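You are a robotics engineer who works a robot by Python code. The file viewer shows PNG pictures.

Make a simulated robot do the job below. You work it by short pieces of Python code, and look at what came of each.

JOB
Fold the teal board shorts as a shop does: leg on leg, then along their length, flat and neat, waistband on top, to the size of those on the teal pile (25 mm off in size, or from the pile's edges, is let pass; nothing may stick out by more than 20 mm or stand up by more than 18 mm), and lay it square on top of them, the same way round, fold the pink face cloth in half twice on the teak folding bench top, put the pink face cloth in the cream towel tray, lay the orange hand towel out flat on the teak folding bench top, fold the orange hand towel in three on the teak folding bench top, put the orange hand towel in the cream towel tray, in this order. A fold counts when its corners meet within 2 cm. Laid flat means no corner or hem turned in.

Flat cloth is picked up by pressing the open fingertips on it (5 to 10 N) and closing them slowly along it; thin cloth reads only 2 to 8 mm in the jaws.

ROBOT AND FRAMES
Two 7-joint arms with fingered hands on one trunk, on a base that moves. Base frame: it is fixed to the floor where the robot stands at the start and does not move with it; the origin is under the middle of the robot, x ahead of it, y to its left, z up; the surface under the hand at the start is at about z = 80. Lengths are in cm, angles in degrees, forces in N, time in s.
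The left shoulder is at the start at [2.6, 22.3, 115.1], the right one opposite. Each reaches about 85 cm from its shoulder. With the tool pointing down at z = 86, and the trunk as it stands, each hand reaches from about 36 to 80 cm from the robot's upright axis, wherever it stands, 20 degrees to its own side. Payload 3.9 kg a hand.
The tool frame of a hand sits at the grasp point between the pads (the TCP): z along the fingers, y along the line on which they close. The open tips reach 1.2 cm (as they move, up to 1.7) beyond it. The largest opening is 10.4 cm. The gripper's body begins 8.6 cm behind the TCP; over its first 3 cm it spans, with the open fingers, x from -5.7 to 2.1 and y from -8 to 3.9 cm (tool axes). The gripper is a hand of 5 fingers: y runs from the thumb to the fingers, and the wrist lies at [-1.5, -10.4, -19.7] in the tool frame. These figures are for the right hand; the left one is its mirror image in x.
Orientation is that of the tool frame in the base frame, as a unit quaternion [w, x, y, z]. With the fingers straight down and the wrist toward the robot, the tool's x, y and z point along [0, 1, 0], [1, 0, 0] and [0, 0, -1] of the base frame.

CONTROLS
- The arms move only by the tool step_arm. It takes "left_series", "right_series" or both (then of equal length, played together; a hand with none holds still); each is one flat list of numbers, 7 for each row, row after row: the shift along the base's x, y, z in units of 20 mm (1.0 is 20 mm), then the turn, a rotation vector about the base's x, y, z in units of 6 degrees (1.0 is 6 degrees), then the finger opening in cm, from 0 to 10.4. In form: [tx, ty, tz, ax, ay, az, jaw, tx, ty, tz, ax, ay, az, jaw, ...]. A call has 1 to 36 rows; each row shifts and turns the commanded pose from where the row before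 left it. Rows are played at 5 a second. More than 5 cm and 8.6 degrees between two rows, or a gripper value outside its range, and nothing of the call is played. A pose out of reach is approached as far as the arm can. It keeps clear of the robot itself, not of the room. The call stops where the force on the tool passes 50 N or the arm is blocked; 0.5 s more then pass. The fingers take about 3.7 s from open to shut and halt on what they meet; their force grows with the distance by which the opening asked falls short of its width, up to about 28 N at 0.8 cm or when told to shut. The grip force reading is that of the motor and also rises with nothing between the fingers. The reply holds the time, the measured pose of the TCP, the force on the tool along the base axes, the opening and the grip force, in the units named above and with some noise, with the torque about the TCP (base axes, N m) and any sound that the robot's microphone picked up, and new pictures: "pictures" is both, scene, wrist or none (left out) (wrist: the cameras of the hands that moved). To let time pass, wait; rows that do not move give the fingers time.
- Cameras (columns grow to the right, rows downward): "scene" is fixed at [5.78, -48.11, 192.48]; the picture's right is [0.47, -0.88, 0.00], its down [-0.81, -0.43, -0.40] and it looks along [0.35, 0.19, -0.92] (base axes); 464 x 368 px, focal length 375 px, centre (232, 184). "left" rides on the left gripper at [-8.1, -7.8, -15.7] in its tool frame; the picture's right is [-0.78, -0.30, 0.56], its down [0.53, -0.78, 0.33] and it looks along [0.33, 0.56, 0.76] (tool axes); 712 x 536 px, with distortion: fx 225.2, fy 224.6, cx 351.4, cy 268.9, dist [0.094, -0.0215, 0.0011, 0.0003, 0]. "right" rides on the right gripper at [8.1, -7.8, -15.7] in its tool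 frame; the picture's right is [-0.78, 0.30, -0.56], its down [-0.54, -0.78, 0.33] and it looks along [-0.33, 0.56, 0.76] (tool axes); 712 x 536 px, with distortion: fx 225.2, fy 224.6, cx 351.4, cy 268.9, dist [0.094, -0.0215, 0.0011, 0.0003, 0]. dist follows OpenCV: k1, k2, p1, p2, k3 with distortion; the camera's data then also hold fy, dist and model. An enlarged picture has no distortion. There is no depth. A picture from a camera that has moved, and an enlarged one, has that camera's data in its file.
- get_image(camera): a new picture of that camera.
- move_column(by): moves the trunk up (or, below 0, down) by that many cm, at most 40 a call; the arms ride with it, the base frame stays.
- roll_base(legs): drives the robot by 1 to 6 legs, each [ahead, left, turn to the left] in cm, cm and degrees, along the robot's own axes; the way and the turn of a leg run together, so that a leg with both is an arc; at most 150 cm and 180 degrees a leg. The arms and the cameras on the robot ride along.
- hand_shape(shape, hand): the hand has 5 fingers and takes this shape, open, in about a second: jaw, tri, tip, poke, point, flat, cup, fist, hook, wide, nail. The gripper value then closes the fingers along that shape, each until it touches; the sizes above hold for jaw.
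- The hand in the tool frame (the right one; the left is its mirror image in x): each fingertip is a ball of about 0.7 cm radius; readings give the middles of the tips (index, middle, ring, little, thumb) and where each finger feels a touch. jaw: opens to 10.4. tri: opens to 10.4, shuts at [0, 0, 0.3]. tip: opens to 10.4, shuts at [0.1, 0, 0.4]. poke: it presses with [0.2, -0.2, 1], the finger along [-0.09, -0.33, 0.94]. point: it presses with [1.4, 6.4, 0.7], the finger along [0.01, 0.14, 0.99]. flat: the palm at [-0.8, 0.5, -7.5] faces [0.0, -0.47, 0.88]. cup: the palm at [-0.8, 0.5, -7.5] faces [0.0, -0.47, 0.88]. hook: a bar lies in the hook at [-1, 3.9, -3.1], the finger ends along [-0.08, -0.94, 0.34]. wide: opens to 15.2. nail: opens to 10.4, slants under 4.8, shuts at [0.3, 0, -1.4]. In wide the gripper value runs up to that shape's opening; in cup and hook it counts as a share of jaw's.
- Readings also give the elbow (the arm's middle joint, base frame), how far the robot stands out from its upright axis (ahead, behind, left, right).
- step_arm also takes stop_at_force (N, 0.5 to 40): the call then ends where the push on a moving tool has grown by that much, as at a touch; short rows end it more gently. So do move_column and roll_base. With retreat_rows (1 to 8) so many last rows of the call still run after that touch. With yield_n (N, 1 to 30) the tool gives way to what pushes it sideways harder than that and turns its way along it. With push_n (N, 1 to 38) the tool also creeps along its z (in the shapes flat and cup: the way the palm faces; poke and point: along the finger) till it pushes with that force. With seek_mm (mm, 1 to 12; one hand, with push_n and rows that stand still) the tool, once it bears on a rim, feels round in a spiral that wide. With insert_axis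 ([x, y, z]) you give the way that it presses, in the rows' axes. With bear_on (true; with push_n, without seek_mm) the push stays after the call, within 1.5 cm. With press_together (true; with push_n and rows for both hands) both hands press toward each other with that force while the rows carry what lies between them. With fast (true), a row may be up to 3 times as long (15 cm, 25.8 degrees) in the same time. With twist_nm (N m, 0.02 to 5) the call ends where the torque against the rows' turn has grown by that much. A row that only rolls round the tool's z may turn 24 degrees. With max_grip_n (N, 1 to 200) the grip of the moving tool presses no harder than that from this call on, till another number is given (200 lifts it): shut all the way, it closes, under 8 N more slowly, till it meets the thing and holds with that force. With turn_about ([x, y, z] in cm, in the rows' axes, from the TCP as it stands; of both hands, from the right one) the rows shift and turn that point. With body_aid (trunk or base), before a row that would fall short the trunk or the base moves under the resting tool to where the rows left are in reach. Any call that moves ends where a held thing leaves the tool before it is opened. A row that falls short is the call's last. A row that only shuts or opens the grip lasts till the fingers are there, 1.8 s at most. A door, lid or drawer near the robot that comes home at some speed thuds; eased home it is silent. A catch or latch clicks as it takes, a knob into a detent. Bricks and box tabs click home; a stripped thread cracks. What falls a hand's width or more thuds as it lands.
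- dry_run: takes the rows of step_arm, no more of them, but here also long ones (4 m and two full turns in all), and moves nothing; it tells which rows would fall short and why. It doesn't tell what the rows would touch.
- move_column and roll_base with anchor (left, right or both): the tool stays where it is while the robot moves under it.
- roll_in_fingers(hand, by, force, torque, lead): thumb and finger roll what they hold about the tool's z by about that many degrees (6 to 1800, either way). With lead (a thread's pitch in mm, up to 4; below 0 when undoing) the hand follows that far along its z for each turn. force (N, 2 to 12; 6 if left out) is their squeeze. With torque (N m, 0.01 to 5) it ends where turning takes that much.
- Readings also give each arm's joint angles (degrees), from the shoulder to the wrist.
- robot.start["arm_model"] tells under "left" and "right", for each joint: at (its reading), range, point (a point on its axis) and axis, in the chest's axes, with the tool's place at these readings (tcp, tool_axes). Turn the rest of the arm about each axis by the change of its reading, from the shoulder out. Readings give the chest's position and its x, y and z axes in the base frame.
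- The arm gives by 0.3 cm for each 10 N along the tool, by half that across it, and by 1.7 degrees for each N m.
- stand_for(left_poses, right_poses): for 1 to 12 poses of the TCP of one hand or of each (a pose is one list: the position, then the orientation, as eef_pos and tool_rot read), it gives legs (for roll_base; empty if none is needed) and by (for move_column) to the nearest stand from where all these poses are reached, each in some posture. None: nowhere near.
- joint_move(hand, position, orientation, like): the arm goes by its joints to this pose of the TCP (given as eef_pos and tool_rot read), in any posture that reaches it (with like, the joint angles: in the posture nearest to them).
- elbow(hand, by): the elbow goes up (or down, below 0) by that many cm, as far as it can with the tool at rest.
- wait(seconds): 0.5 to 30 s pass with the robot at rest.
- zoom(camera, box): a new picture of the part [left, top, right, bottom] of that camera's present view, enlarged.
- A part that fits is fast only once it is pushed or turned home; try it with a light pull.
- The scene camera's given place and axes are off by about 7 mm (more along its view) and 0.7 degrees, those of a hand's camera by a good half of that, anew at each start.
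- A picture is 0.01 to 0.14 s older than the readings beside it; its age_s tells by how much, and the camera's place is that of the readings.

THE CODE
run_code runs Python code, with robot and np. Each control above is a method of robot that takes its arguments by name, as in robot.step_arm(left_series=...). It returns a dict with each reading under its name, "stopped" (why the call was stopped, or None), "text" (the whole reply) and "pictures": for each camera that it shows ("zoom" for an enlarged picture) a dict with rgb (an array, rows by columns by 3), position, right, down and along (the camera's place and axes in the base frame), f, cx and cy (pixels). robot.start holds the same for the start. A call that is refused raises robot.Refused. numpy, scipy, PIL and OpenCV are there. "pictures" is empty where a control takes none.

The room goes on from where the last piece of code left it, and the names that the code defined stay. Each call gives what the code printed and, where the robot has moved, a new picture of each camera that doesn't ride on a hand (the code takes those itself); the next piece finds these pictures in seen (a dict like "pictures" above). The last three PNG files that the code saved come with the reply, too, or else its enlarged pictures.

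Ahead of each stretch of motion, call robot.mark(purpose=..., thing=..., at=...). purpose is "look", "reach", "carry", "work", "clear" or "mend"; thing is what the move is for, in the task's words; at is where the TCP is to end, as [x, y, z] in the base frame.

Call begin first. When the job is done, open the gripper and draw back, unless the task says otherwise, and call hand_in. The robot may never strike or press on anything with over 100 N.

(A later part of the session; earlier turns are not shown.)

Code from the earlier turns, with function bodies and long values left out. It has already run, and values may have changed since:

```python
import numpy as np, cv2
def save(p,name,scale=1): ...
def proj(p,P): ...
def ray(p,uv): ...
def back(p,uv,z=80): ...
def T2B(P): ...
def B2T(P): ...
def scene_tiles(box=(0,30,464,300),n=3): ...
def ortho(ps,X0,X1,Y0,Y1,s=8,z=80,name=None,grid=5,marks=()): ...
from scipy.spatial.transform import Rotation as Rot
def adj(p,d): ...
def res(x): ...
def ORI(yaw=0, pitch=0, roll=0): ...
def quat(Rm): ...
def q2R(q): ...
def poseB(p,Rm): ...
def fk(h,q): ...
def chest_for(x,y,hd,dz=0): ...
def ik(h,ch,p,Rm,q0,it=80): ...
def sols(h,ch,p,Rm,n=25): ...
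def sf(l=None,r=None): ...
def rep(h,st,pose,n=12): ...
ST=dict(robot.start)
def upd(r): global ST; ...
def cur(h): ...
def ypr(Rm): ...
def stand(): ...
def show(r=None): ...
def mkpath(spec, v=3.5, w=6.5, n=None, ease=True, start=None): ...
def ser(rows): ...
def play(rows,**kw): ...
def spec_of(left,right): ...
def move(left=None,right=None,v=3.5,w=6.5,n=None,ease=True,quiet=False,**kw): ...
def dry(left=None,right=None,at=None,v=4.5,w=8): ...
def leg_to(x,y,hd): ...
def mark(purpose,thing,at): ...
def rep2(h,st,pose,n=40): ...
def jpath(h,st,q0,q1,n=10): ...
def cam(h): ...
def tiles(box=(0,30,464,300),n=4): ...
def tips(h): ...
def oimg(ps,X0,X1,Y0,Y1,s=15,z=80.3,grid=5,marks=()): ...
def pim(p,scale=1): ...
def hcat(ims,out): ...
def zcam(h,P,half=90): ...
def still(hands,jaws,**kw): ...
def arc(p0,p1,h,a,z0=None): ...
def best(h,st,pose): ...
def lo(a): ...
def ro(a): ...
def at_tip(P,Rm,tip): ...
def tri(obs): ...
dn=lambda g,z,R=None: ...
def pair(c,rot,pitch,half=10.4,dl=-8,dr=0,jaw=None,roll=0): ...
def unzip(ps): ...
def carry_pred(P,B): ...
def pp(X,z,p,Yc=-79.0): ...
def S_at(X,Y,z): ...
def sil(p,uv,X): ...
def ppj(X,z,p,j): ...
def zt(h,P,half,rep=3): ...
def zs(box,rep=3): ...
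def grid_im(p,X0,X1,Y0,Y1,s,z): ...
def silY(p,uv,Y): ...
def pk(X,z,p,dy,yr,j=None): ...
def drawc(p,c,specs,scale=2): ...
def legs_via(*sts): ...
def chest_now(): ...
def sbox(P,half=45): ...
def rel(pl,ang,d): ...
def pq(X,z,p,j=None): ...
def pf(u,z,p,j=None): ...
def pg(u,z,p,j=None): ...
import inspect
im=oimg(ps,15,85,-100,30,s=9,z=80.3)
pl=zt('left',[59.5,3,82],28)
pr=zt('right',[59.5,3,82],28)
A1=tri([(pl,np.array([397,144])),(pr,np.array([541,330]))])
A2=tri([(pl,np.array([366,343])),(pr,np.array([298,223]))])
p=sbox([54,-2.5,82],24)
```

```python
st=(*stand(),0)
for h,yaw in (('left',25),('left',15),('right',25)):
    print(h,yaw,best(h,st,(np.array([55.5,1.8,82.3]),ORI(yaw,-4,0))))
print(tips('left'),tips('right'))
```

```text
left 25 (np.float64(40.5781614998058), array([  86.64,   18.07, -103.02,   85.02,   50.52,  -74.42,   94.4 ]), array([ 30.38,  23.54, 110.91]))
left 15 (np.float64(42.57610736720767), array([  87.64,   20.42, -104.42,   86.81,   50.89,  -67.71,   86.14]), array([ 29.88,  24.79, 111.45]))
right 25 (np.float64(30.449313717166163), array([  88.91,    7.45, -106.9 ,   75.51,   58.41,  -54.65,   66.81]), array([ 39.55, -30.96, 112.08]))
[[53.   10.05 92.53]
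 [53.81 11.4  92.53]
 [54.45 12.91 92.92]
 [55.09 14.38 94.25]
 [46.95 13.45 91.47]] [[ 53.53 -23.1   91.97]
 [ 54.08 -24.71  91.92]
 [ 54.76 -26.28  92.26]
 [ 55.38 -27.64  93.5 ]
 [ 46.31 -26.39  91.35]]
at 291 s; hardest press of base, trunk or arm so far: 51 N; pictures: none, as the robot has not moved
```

```python
print(np.array(ST['left_fingertips']))
def ltips(w): return np.array([-0.6,0.72+w/2,0.7]),np.array([0,-(0.78+w/2),0.62])
I0=np.array([58.0,3.25,83.3])
R0=ORI(33,-3,0)
pp,_=at_tip(I0,R0,ltips(3.6)[0]); print(pp, pp+R0@ltips(3.6)[1])
mark('reach','pink face cloth',pp)
move(left=[(pp+[-0.8,2,4],ORI(22,-1,0),4.2),(pp,R0,3.6)],v=2.5)
print(tips('left'),np.array(ST['left_fingertips']))
pr=zt('right',[55.5,2,82.5],42); pl=zt('left',[56,2,82.5],110)
hcat([pim(pl),pim(pr)],'h.png')
```

```text
[[-0.51  3.62  0.4 ]
 [ 1.06  3.78  0.42]
 [ 2.69  3.78  0.02]
 [ 4.29  3.97 -1.31]
 [ 0.   -3.38  0.25]]
[55.59  2.4  84.13] [53.41  0.98 83.65]
stopped: None
t 294.5 stand [  0.76 -11.91   8.4 ] chest z 115.52
left [55.57  2.38 84.11] ypr [ 0.1 -0.1  0.2] w 3.58 gf 0.1 F [ 0.2 -0.4 -0.1] elb [27. 20. 98.] q [ 59  13 -61  85  20 -98  76]
right [ 50.06 -25.09  91.97] ypr [-13.6   6.    4.4] w 6.34 gf 0.1 F [0.2 0.3 0.5] elb [ 27. -58. 107.] q [ 63  59 -64 125  45 -72  53]
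[[57.94  3.26 83.6 ]
 [57.07  4.65 83.55]
 [56.22  5.95 83.88]
 [55.61  7.51 85.29]
 [53.39  0.96 83.97]] [[-0.56  2.49  0.38]
 [ 1.08  2.53  0.43]
 [ 2.63  2.51  0.11]
 [ 4.28  2.78 -1.31]
 [ 0.   -2.59  0.28]]
at 295 s; hardest press of base, trunk or arm so far: 51 N; pictures: scene, h.png
```

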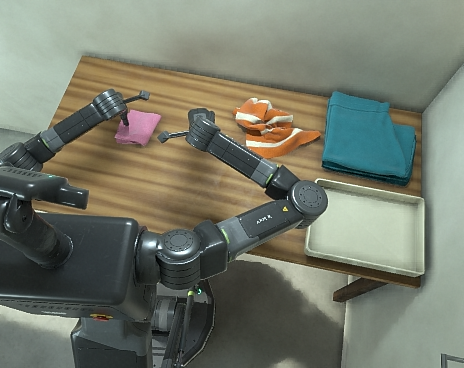

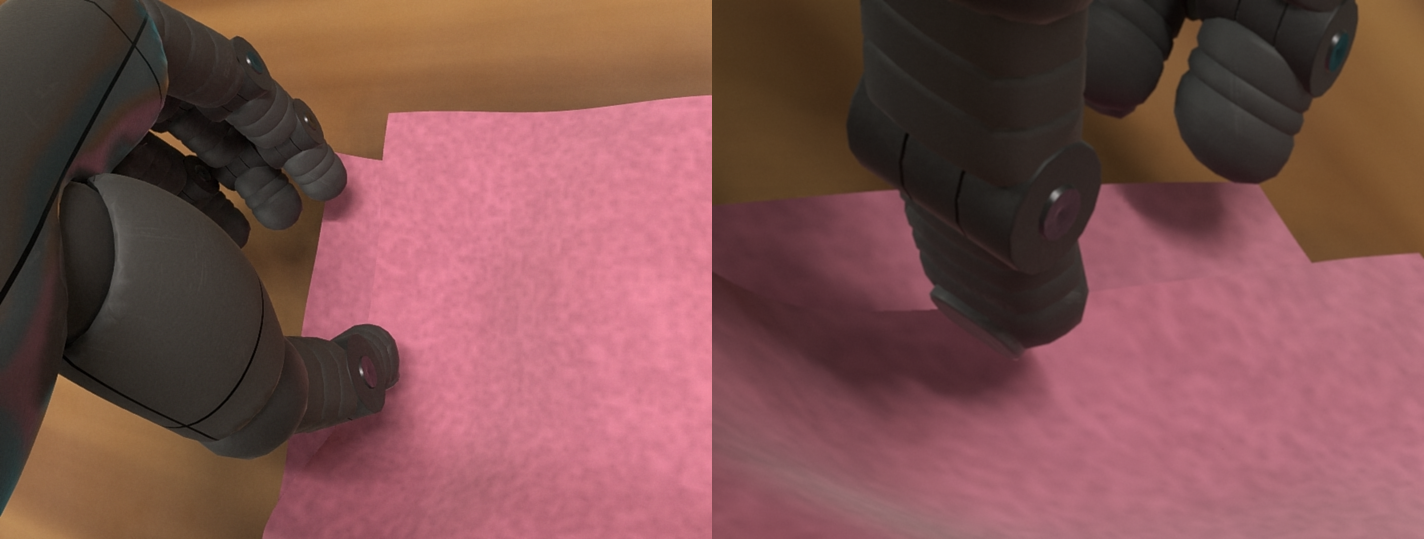

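```python
R0=np.array([[0,1,0],[1,0,0],[0,0,-1.]])
print(ypr(cur('left')[1]),ypr(cur('right')[1]))
def ltips(w): return np.array([-0.56,0.69+w/2,0.38]),np.array([0,-(0.79+w/2),0.28])
mark('work','pink face cloth',[55,2.4,82.3])
pp,_=at_tip([58.0,3.25,82.35],ORI(33,-3,0),ltips(3.6)[0])
move(left=[(pp,ORI(33,-3,0),3.6)],n=3,quiet=True)
r=still(['left'],[3.6]*4,push_n=4); show(r); print(tips('left')); print([l for l in r['text'].split('\n') if 'touch' in l or 'feel' in l])
pr=zt('right',[55.5,2,82.5],42); pl=zt('left',[56,2,82.5],110)
hcat([pim(pl),pim(pr)],'h.png')
```

```text
[33.14 -3.02  0.21] [19.66  4.45  0.37]
stopped: None
t 296.7 stand [  0.76 -11.91   8.4 ] chest z 115.52
left [55.64  2.42 82.31] ypr [33.3 -3.2 -0.2] w 3.55 gf 0.0 F [ 0.6 -0.3  1.9] elb [26. 20. 97.] q [ 58  13 -61  84  19 -96  77]
right [ 50.05 -25.1   91.97] ypr [19.7  4.5  0.3] w 6.34 gf 0.1 F [0.3 0.  0.2] elb [ 27. -58. 107.] q [ 63  59 -64 125  45 -72  53]
[[58.01  3.3  81.79]
 [57.14  4.69 81.73]
 [56.29  5.99 82.05]
 [55.67  7.56 83.44]
 [53.47  0.99 82.18]]
[]
at 297 s; hardest press of base, trunk or arm so far: 51 N; pictures: scene, h.png
```

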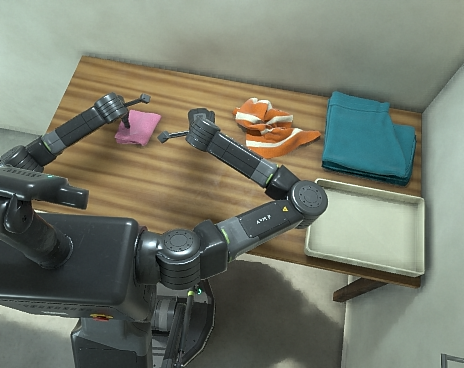

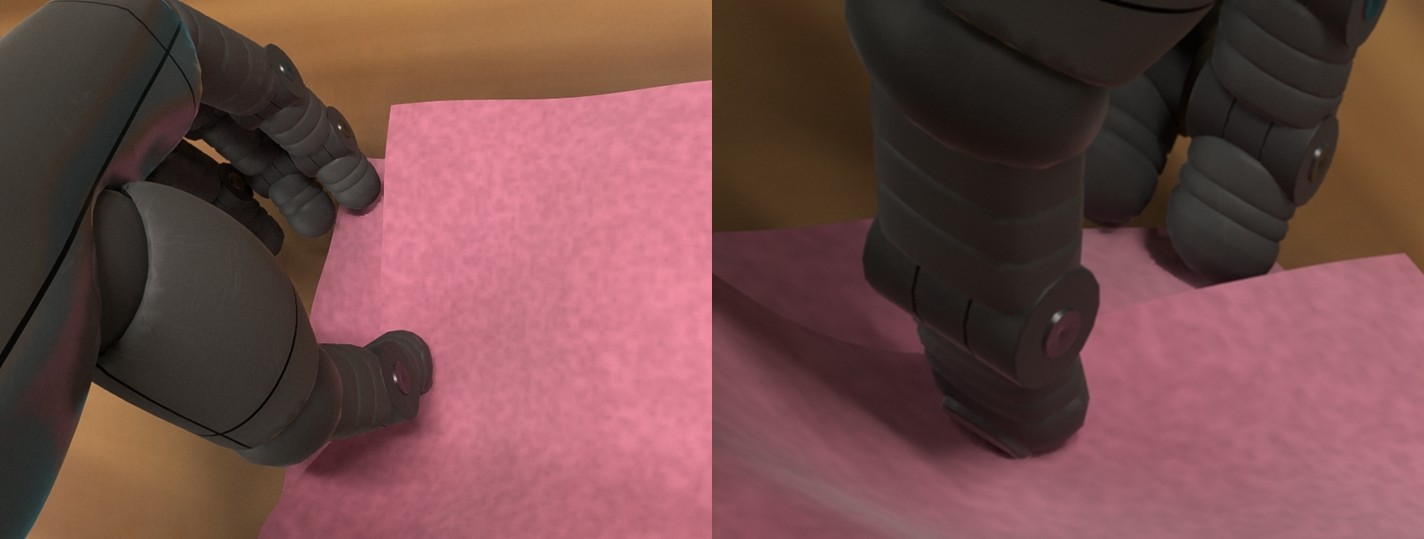

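```python
I=tips('left')[0].copy(); I=cur('left')[0]+cur('left')[1]@ltips(3.6)[0]
wps=[]
for k in range(1,6):
    w=3.6+0.34*k; yaw=33.2-12.5*k/5
    pp,Rm=at_tip(I,ORI(yaw,-3,0),ltips(w)[0]); wps.append((pp,Rm,w))
rows=mkpath(spec_of(wps,None),n=5,ease=False)
rows['left'][:,6]=[a[2] for a in wps]
rows['left']=np.vstack([[0,0,0,0,0,0,3.6],[0,0,0,0,0,0,3.6],rows['left'],[0,0,0,0,0,0,wps[-1][2]]])
print(rows['left'].round(2))
r=play(rows,push_n=3.5); show(r); print(tips('left'))
pr=zt('right',[55.5,2,82.5],42); pl=zt('left',[56,2,82.5],110)
hcat([pim(pl),pim(pr)],'h.png')
```

```text
[[ 0.    0.    0.    0.    0.    0.    3.6 ]
 [ 0.    0.    0.    0.    0.    0.    3.6 ]
 [-0.09 -0.02  0.    0.05  0.   -0.42  3.94]
 [-0.09 -0.01  0.    0.    0.   -0.42  4.28]
 [-0.1  -0.    0.    0.    0.   -0.42  4.62]
 [-0.1   0.    0.   -0.    0.   -0.42  4.96]
 [-0.1   0.01  0.    0.    0.   -0.42  5.3 ]
 [ 0.    0.    0.    0.    0.    0.    5.3 ]]
stopped: None
t 298.9 stand [  0.76 -11.91   8.4 ] chest z 115.52
left [54.62  2.57 82.09] ypr [20.5 -3.3 -0.1] w 4.93 gf 5.7 F [-0.7 -0.2  1.8] elb [25. 23. 97.] q [ 56  18 -62  89  23 -90  67]
right [ 50.04 -25.11  91.98] ypr [19.7  4.5  0.4] w 6.34 gf 0.0 F [0.1 0.2 0.4] elb [ 27. -58. 107.] q [ 63  59 -64 125  45 -72  53]
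[[57.87  3.09 81.54]
 [57.1   4.64 81.58]
 [56.38  6.05 81.85]
 [56.21  7.63 83.11]
 [51.79  1.48 82.06]]
at 299 s; hardest press of base, trunk or arm so far: 51 N; pictures: scene, h.png
```

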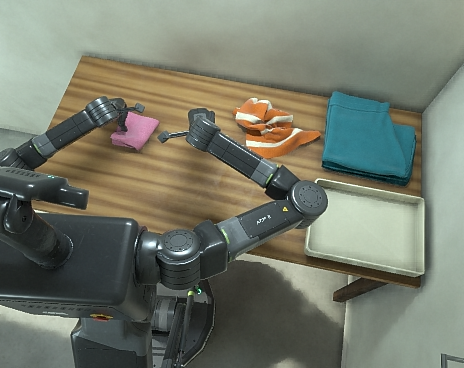

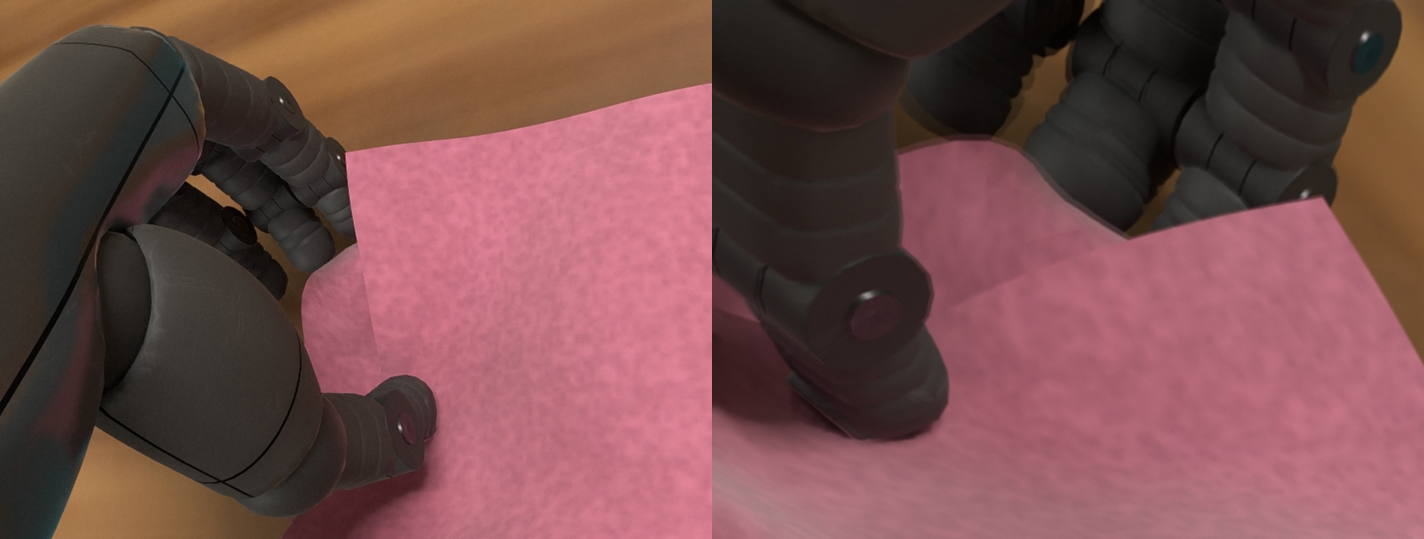

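```python
mark('clear','pink face cloth',[53,10,90])
p0=cur('left')[0]
move(left=[(p0+[0,0.4,2.5],ORI(20,-3,0),5.0),([52.5,10,90],ORI(-5,8,0),5.0)],v=2.2)
pl=zt('left',[55,-1,82],80); pr=zt('right',[55,-1,82],62)
hcat([pim(pl),pim(pr)],'h.png')
p=sbox([54,-1,82],28)
hcat([pim(p,2),oimg([p],44,64,-12,8,s=36,z=81.8,grid=2)],'s.png')
```

```text
stopped: None
t 301.2 stand [  0.76 -11.91   8.4 ] chest z 115.51
left [52.54 10.05 90.01] ypr [-4.8  8.4  0.1] w 4.9 gf 0.0 F [-0.1 -0.2  0. ] elb [ 19.  33. 101.] q [ 56  41 -56 109  35 -72  45]
right [ 50.06 -25.04  91.97] ypr [19.7  4.5  0.3] w 6.34 gf 0.2 F [0.6 0.2 0.5] elb [ 27. -58. 107.] q [ 63  59 -64 125  45 -72  53]
at 301 s; hardest press of base, trunk or arm so far: 51 N; pictures: scene, h.png, s.png
```

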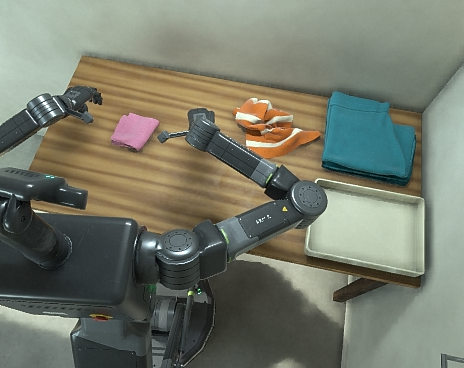

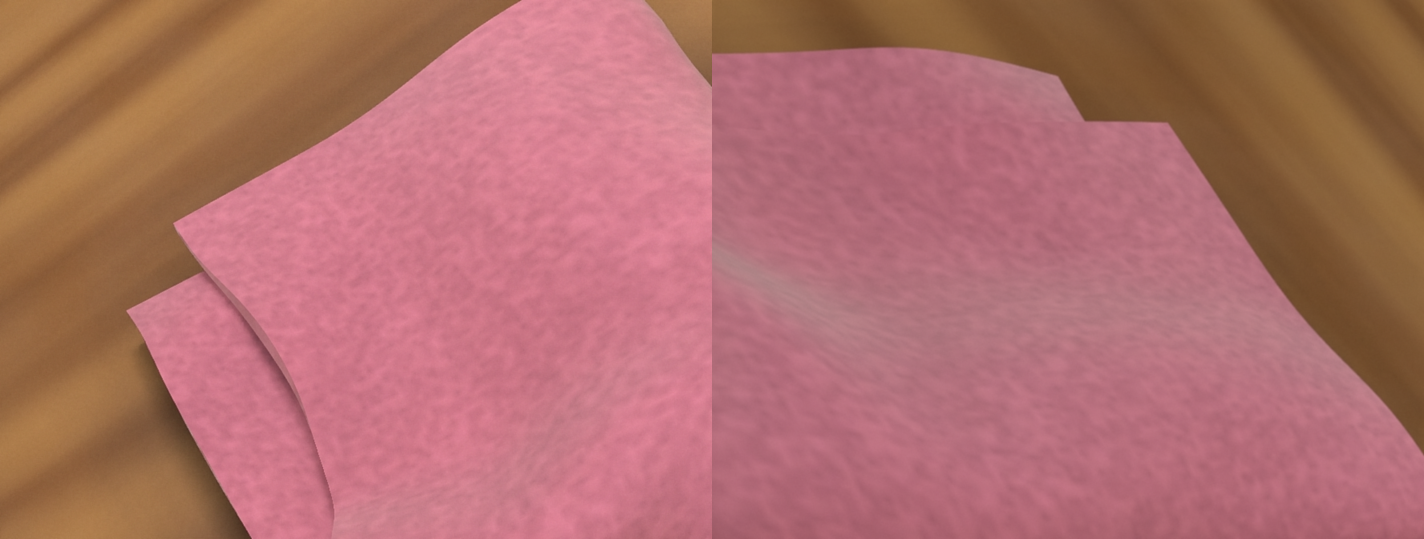

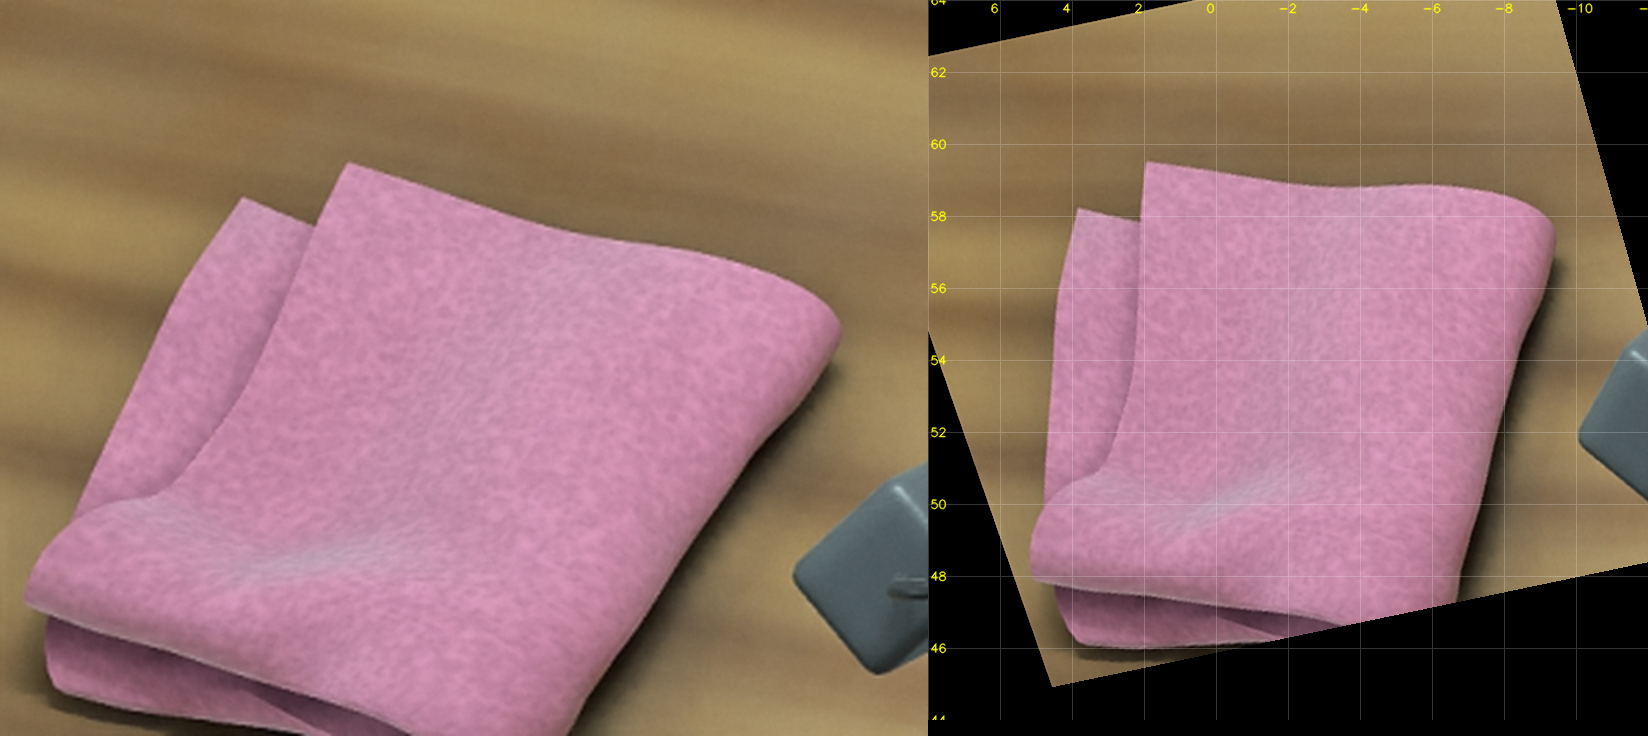

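```python
st=(*stand(),0)
print(best('right',st,(np.array([55.3,-4.2,82.4]),ORI(85,3,0))))
print(best('right',st,(np.array([55.3,-4.2,82.4]),ORI(75,3,0))))
print(best('left',st,(np.array([60,16,87.5]),ORI(-65,42,0))))
print(best('left',st,(np.array([58,16,87.5]),ORI(-55,40,0))))
dry(left=[([59,16,87.5],ORI(-60,41,0))],right=[([55.3,-5,87],ORI(83,3,0))])
```

```text
(np.float64(45.58205952372419), array([ 81.74,  22.58, -96.02,  70.85, 108.74, -42.78, -40.59]), array([ 38.56, -39.6 , 108.76]))
(np.float64(47.28604344396655), array([ 83.67,  24.29, -99.71,  76.84,  98.17, -36.17, -20.83]), array([ 38.53, -40.55, 109.71]))
(np.float64(35.02344991917672), array([ 58.73,  27.6 , -36.7 ,  37.02, 124.88, -75.54, -93.03]), array([23.4 , 28.36, 99.55]))
(np.float64(48.747311881782025), array([ 41.66,  28.22, -15.64,  63.6 , 103.79, -66.25, -75.06]), array([17.64, 28.41, 93.38]))
rows 8 every row is in reach
at 301 s; hardest press of base, trunk or arm so far: 51 N; pictures: scene
```

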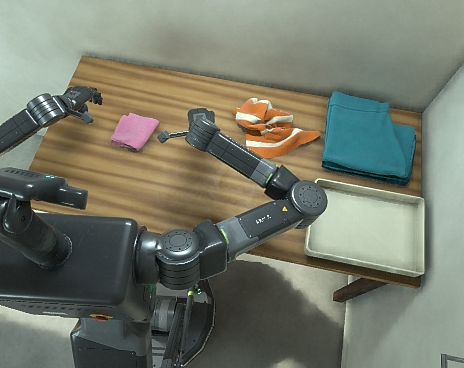

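```python
mark('reach','pink face cloth',[54.7,-4.4,85.5])
move(left=[([59,16,87.8],ORI(-60,41,0),5.0)],right=[([54.7,-4.4,86],ORI(86,3,0),9.2)],v=3.0,w=7)
print(tips('right'))
pl=zt('left',[56,1,81.5],40); pr=zt('right',[55,-2,82],150)
hcat([pim(pl),pim(pr)],'h.png')
```

```text
stopped: None
t 304.7 stand [  0.76 -11.91   8.4 ] chest z 115.53
left [58.95 16.   87.61] ypr [-60.2  40.8  -0.1] w 4.9 gf 0.1 F [ 0.2 -0.1 -0.1] elb [20. 31. 98.] q [ 52  34 -37  52 126 -65 -86]
right [54.69 -4.44 85.88] ypr [85.9  3.3 -0.3] w 9.02 gf 0.1 F [0.5 0.1 0.4] elb [ 37. -40. 104.] q [ 70  23 -71  75  88 -59 -35]
[[54.52  0.89 85.81]
 [56.15  0.65 85.73]
 [57.81  0.74 86.12]
 [59.37  0.44 87.85]
 [54.37 -9.73 85.26]]
at 305 s; hardest press of base, trunk or arm so far: 51 N; pictures: scene, h.png
```

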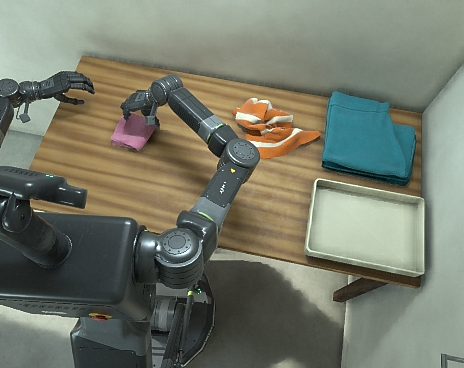

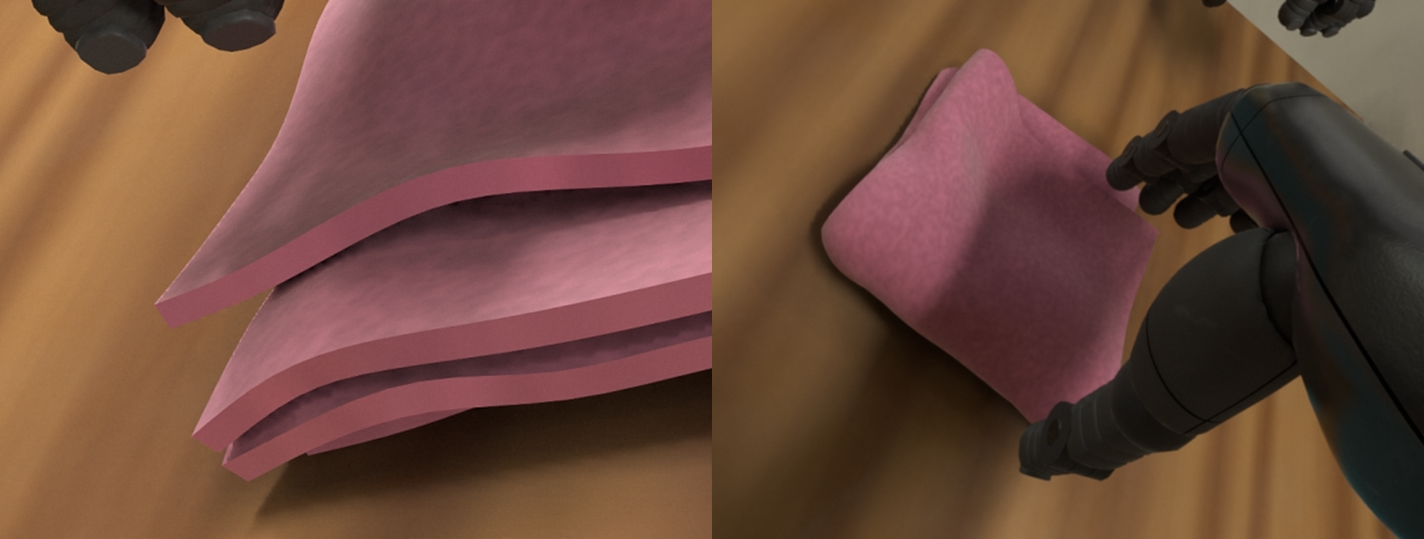

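```python
print(B2T(pl['position']))
for nm,uv,zz in (('L4 top',(155,304),(81.9,82.2,82.5)),('L3 top',(193,435),(80.9,81.2,81.5)),('L2 bot',(248,480),(80.0,80.3,80.6)),('L1 bot',(308,456),(79.9,80.1))):
    print(nm,[B2T(back(pl,np.array(uv),z))[0].round(2) for z in zz])
pl=zt('left',[54,0,82],75)
p=zt('left',[57,2.5,80.8],22)
hcat([pim(pl),pim(p)],'h.png')
```

```text
[43.96 25.96 94.47]
L4 top [array([59.25,  0.72, 81.9 ]), array([58.89,  1.32, 82.2 ]), array([58.52,  1.92, 82.5 ])]
L3 top [array([58.56,  3.  , 80.9 ]), array([58.24,  3.51, 81.2 ]), array([57.91,  4.01, 81.5 ])]
L2 bot [array([58.21,  3.07, 80.  ]), array([57.92,  3.55, 80.3 ]), array([57.62,  4.02, 80.6 ])]
L1 bot [array([57.46,  2.71, 79.9 ]), array([57.27,  3.03, 80.1 ])]
at 305 s; hardest press of base, trunk or arm so far: 51 N; pictures: h.png
```

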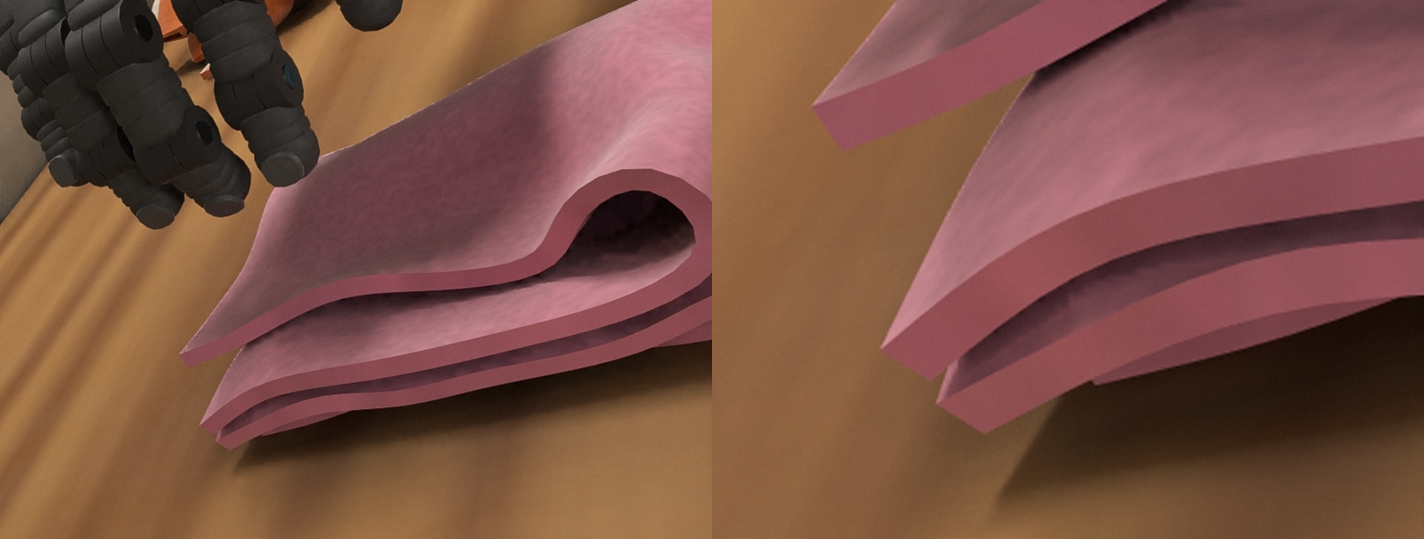

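```python
mark('work','pink face cloth',[54.7,-4.4,82.5])
move(right=[([54.7,-4.3,82.7],ORI(86,3,0),9.2)],n=3,quiet=True)
r=still(['right'],[9.2]*3+list(np.linspace(9.2,5.4,9)[1:])+[5.4],push_n=5,max_grip_n=8); show(r); print(tips('right'))
pl=zt('left',[54,0,82.5],75); pr=zt('right',[54,-3,82.5],170)
hcat([pim(pl),pim(pr)],'h.png')
```

```text
stopped: None
t 310.5 stand [  0.76 -11.9    8.4 ] chest z 115.53
left [58.95 16.01 87.68] ypr [-60.2  40.8  -0.1] w 4.9 gf 0.1 F [0.  0.  0.2] elb [20. 31. 98.] q [ 52  34 -37  52 126 -65 -86]
right [54.75 -4.14 82.16] ypr [85.9  3.6  0.1] w 4.35 gf 1.2 F [0.6 2.1 5.3] elb [ 36. -40. 102.] q [ 67  21 -71  71  88 -57 -39]
[[54.37 -1.07 82.02]
 [56.07 -1.24 81.94]
 [57.63 -1.94 82.24]
 [59.12 -1.85 83.44]
 [54.57 -6.85 81.68]]
at 311 s; hardest press of base, trunk or arm so far: 51 N; pictures: scene, h.png
```

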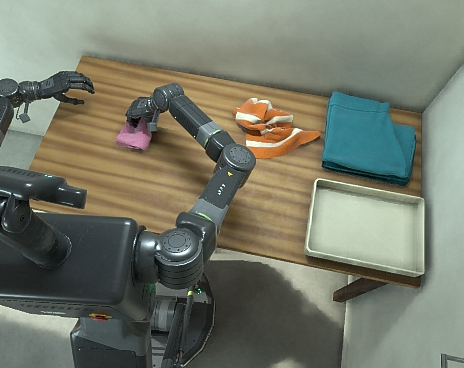

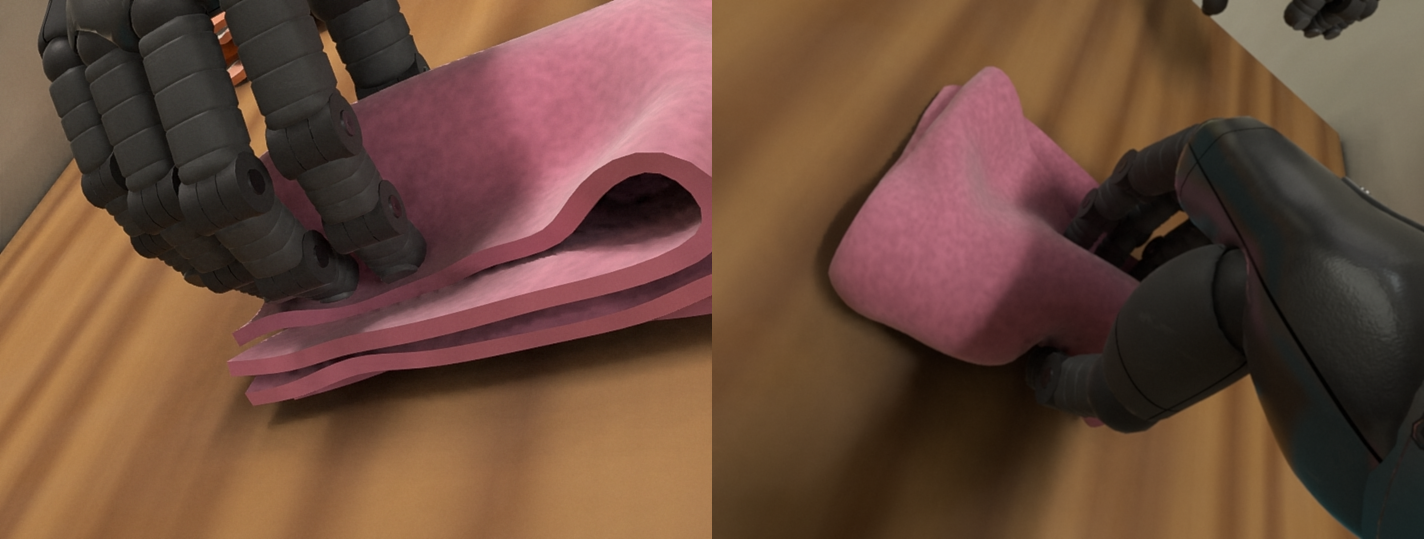

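```python
p0,Rm0=cur('right'); th=np.array(ST['right_fingertips'])[4]; T=p0+Rm0@th
Rm1=ORI(86,24,0); p1,_=at_tip(T+[0,0,0.3],Rm1,th)
mark('clear','pink face cloth',[54.5,-6,88])
move(right=[(p1,Rm1,5.4),(p1+[0,-0.8,2.5],ORI(86,20,0),6.5),([54.3,-6.5,88],ORI(86,12,0),7.5)],v=1.6,w=6)
pl=zt('left',[54,0,82.5],75); pr=zt('right',[54,-3,82.5],150)
hcat([pim(pl),pim(pr)],'h.png')
```

```text
stopped: None
t 313.7 stand [  0.76 -11.91   8.4 ] chest z 115.48
left [58.98 15.98 87.68] ypr [-60.2  40.8  -0.1] w 4.9 gf 0.0 F [ 0.1 -0.1  0. ] elb [20. 31. 98.] q [ 52  34 -37  52 126 -65 -86]
right [54.21 -6.61 87.76] ypr [86.3 11.4  0.1] w 7.39 gf 0.1 F [0.5 0.1 0.2] elb [ 35. -44. 103.] q [ 66  29 -65  81  94 -56 -40]
at 314 s; hardest press of base, trunk or arm so far: 51 N; pictures: scene, h.png
```

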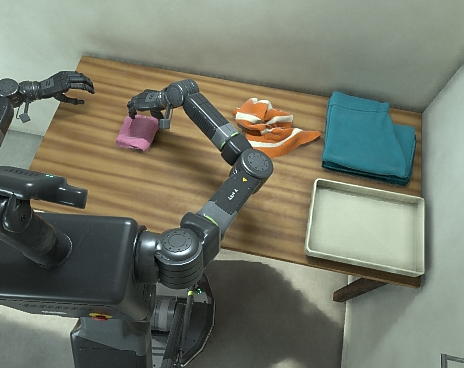

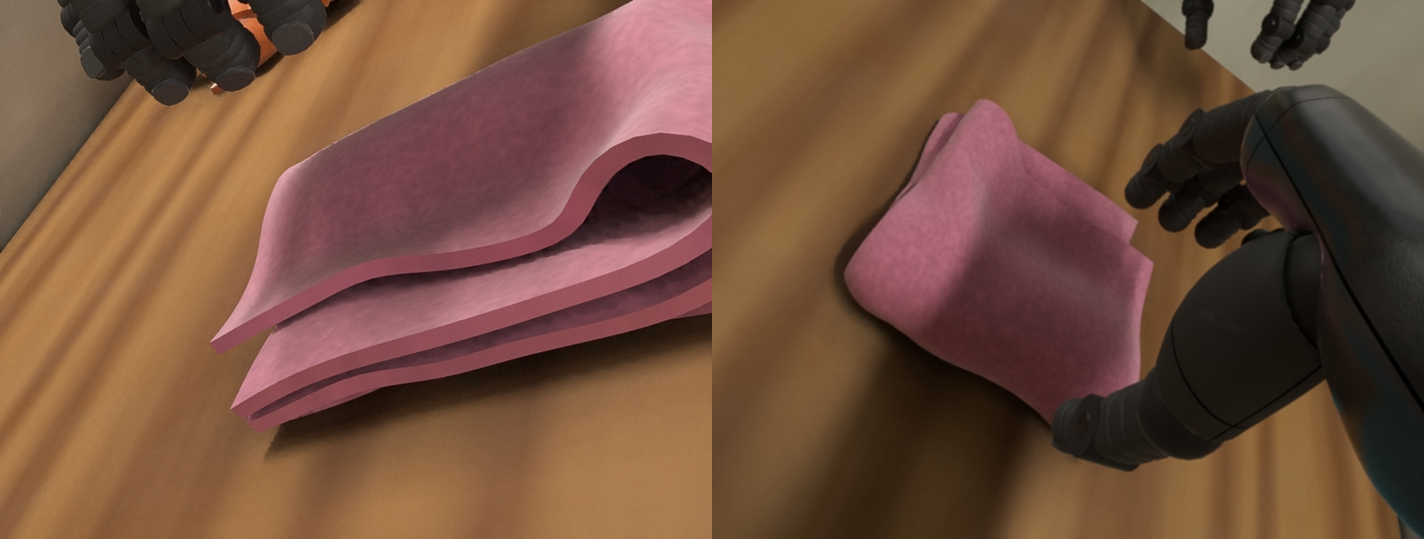

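```python
pl=zt('left',[57.5,1.5,81.5],26); pr=zt('right',[57.5,1.5,81.8],34)
hcat([pim(pl),pim(pr)],'h.png')
p=sbox([54,-1,82],28)
hcat([pim(p,2),oimg([p],44,64,-12,8,s=36,z=81.8,grid=2)],'s.png')
```

```text
at 314 s; hardest press of base, trunk or arm so far: 51 N; pictures: h.png, s.png
```

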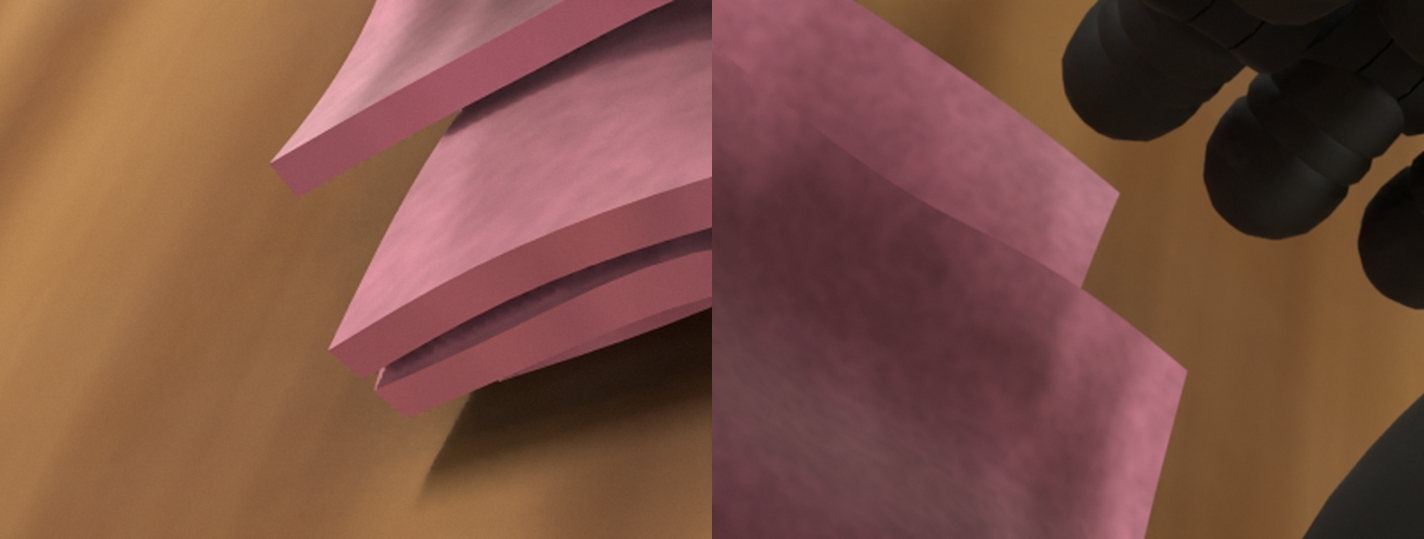

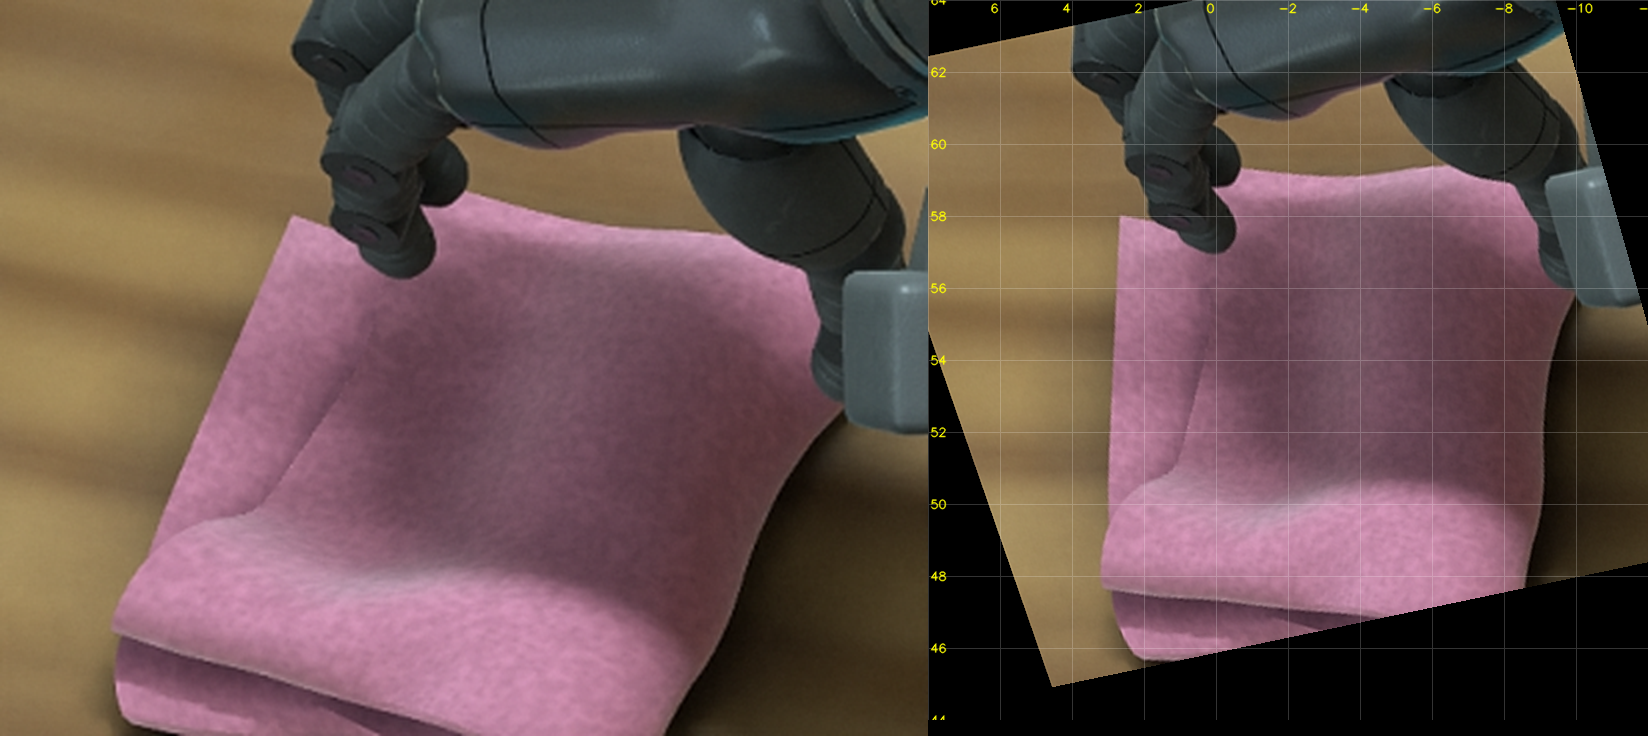

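```python
A1=tri([(pl,np.array([270,162])),(pr,np.array([475,370]))]); A2=tri([(pl,np.array([328,349])),(pr,np.array([407,193]))])
print(A1,A2,np.linalg.norm((A1[0]-A2[0])[:2]))
print([B2T(back(pl,np.array([500,380]),z))[0].round(2) for z in (79.9,80.1)])
pl2=zt('left',[55,-3,83],48); pr2=zt('right',[56,-4,82.5],85)
hcat([pim(pl2),pim(pr2)],'h.png')
```

```text
(array([58.75,  0.33, 82.46]), [27.2, 19.9]) (array([57.77,  3.03, 81.81]), [28.9, 18.1]) 2.8760554405596253
[array([57.28,  1.38, 79.9 ]), array([57.1 ,  1.71, 80.1 ])]
at 314 s; hardest press of base, trunk or arm so far: 51 N; pictures: h.png
```

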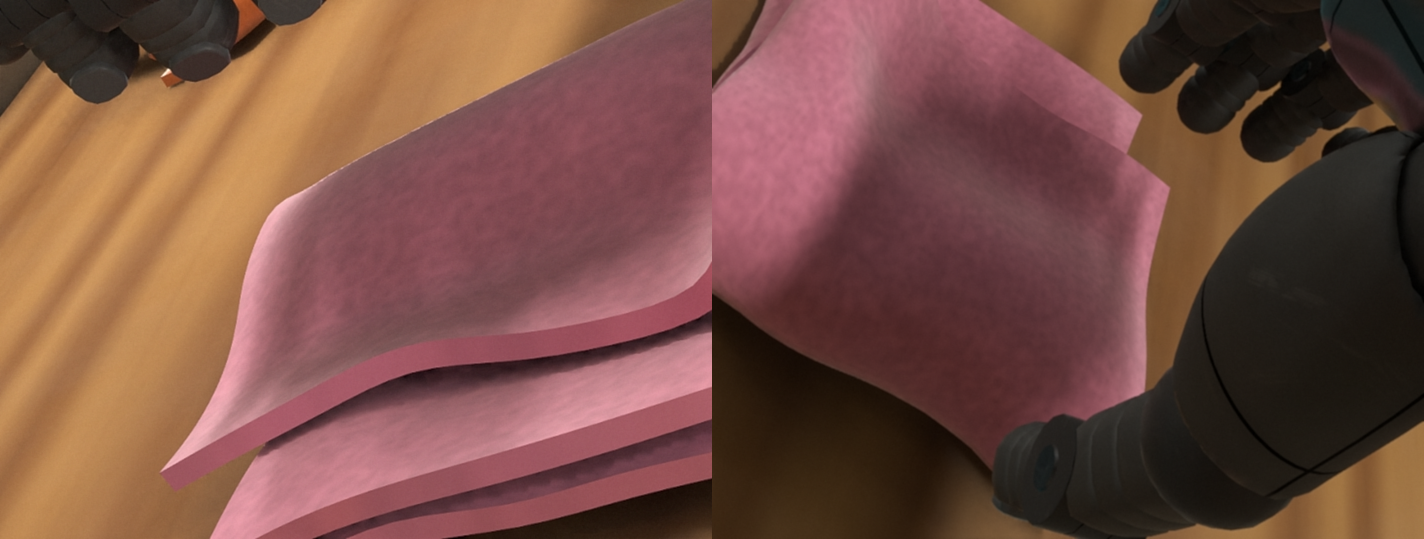

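```python
def onX(p,uv,X):
    o=B2T(np.asarray(p['position'])); d=B2T(ray(p,np.array(uv))[0]); return (o+d*(X-o[0])/d[0]).round(1)
for uv in [(161,472),(205,420),(232,350),(243,280),(258,230),(280,203)]:
    print(uv,onX(pl2,uv,58.7),onX(pl2,uv,58.2),onX(pl2,uv,57.7))
for uv in [(1170-712,187),(1153-712,250),(1144-712,310),(1145-712,380)]:
    print(uv,onX(pr2,uv,58.7),onX(pr2,uv,58.2),onX(pr2,uv,57.7))
print(tips('right'))
```

```text
(161, 472) [58.7  0.  82.2] [58.2  0.9 82.6] [57.7  1.8 83. ]
(205, 420) [58.7 -2.3 81.7] [58.2 -1.4 82.2] [57.7 -0.4 82.6]
(232, 350) [58.7 -4.7 81.8] [58.2 -3.7 82.3] [57.7 -2.6 82.7]
(243, 280) [58.7 -6.8 82.3] [58.2 -5.7 82.7] [57.7 -4.6 83.2]
(258, 230) [58.7 -8.6 82.5] [58.2 -7.5 82.9] [57.7 -6.3 83.3]
(280, 203) [ 58.7 -10.3  82.3] [58.2 -9.  82.7] [57.7 -7.8 83.1]
(458, 187) [58.7  0.1 82.9] [58.2 -0.6 83.7] [57.7 -1.2 84.4]
(441, 250) [58.7 -1.9 82.5] [58.2 -2.5 83.2] [57.7 -3.1 84. ]
(432, 310) [58.7 -3.9 82.5] [58.2 -4.4 83.2] [57.7 -4.9 83.9]
(433, 380) [58.7 -6.  82.9] [58.2 -6.4 83.6] [57.7 -6.9 84.3]
[[ 53.88  -2.19  88.28]
 [ 55.61  -2.33  88.19]
 [ 57.19  -2.43  88.67]
 [ 58.65  -2.84  89.9 ]
 [ 53.93 -11.03  86.6 ]]
at 314 s; hardest press of base, trunk or arm so far: 51 N; pictures: none, as the robot has not moved
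```

```python
def rth(w): return np.array([0,-(0.79+w/2),0.28])
mark('work','pink face cloth',[55,-4.5,82.6])
Rm=ORI(86,2,0); T=np.array([55.0,-8.5,82.7])
pa,_=at_tip(T+[0,-1.0,2.9],Rm,rth(1.4)); pb,_=at_tip(T,Rm,rth(1.4))
move(right=[(pa,Rm,1.4)],n=9,quiet=True)
move(right=[(pb,Rm,1.4)],n=4,quiet=True)
r=still(['right'],[1.4]*3,push_n=4); show(r); print(tips('right'))
pl=zt('left',[54,-2,82.5],70); pr=zt('right',[54,-4,82.5],170)
hcat([pim(pl),pim(pr)],'h.png')
```

```text
stopped: None
t 318.4 stand [  0.76 -11.91   8.4 ] chest z 115.49
left [58.97 15.98 87.67] ypr [-60.2  40.8  -0.1] w 4.9 gf 0.1 F [0.  0.  0.1] elb [20. 31. 98.] q [ 52  34 -37  52 126 -65 -86]
right [55.12 -7.01 82.81] ypr [85.9  2.3 -0.2] w 1.22 gf 0.1 F [ 0.5 -0.4  1.9] elb [ 36. -42. 102.] q [ 67  25 -70  74  88 -59 -39]
[[54.62 -5.52 82.48]
 [56.32 -5.72 82.47]
 [57.98 -5.72 82.86]
 [59.43 -5.77 84.16]
 [55.01 -8.47 82.47]]
at 318 s; hardest press of base, trunk or arm so far: 51 N; pictures: scene, h.png
```

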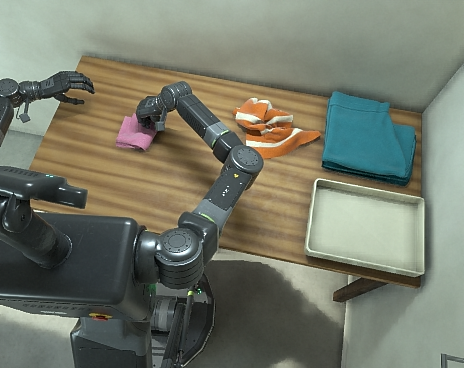

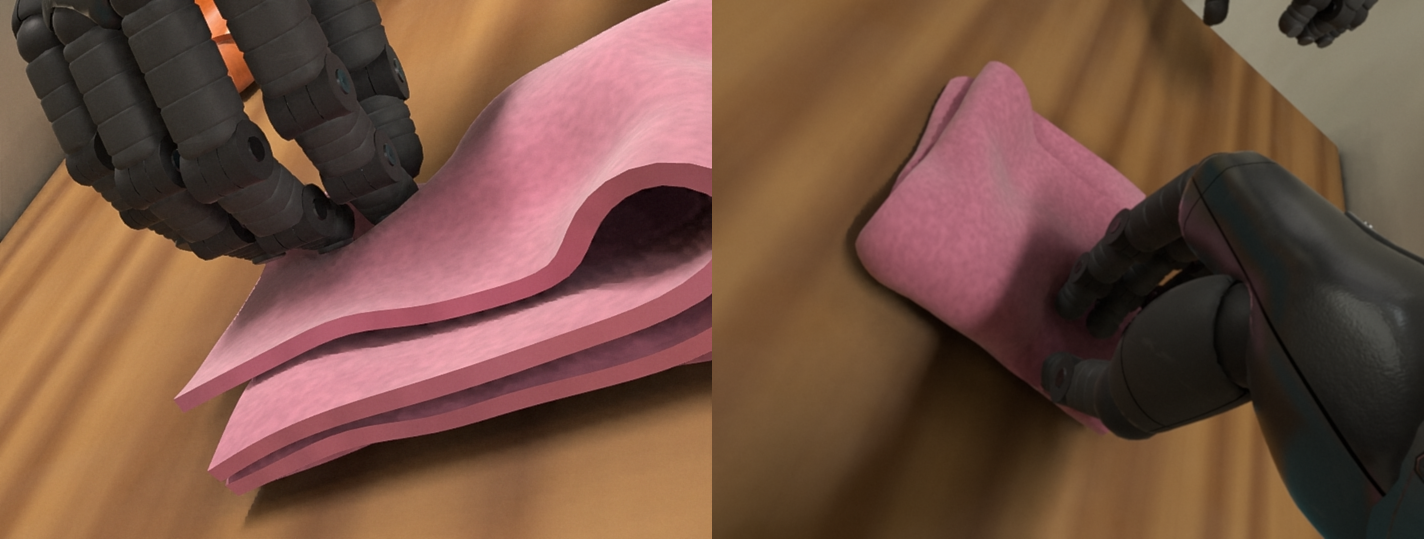

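```python
p0,Rm0=cur('right'); T=p0+Rm0@rth(1.4)
wps=[]
for w in [1.4,1.4]+list(np.arange(1.9,6.95,0.5)):
    pit=np.degrees(np.arcsin(0.42/(w+1.5))); Rm=ORI(86,pit,0)
    wps.append((at_tip(T,Rm,rth(w))[0],Rm,w))
def rows_of(h,wps):
    p,Rm=cur(h); out=[]
    for q,Q,w in wps:
        out.append(np.r_[T2B(q-p)/2,T2B(np.degrees(Rot.from_matrix(Q@Rm.T).as_rotvec()))/6,w]); p,Rm=q,Q
    return np.array(out)
rows={'right':rows_of('right',wps+[wps[-1]])}
r=play(rows,push_n=4.5); show(r); print(tips('right'))
pl=zt('left',[54,-2,82.5],70); pr=zt('right',[54,-4,82.5],170)
hcat([pim(pl),pim(pr)],'h.png')
```

```text
stopped: None
t 321.8 stand [  0.76 -11.91   8.4 ] chest z 115.49
left [58.97 15.99 87.68] ypr [-60.2  40.8  -0.1] w 4.9 gf 0.0 F [ 0.1 -0.   0. ] elb [20. 31. 98.] q [ 52  34 -37  52 126 -65 -86]
right [55.3  -4.14 82.29] ypr [86.4  3.2 -0.1] w 7.1 gf 0.1 F [ 0.8 -0.2  3.2] elb [ 36. -39. 102.] q [ 67  20 -69  70  88 -58 -40]
[[54.97  0.32 82.15]
 [56.68  0.17 82.23]
 [58.28 -0.13 82.55]
 [59.93 -0.07 83.76]
 [55.13 -8.47 81.73]]
at 322 s; hardest press of base, trunk or arm so far: 51 N; pictures: scene, h.png
```

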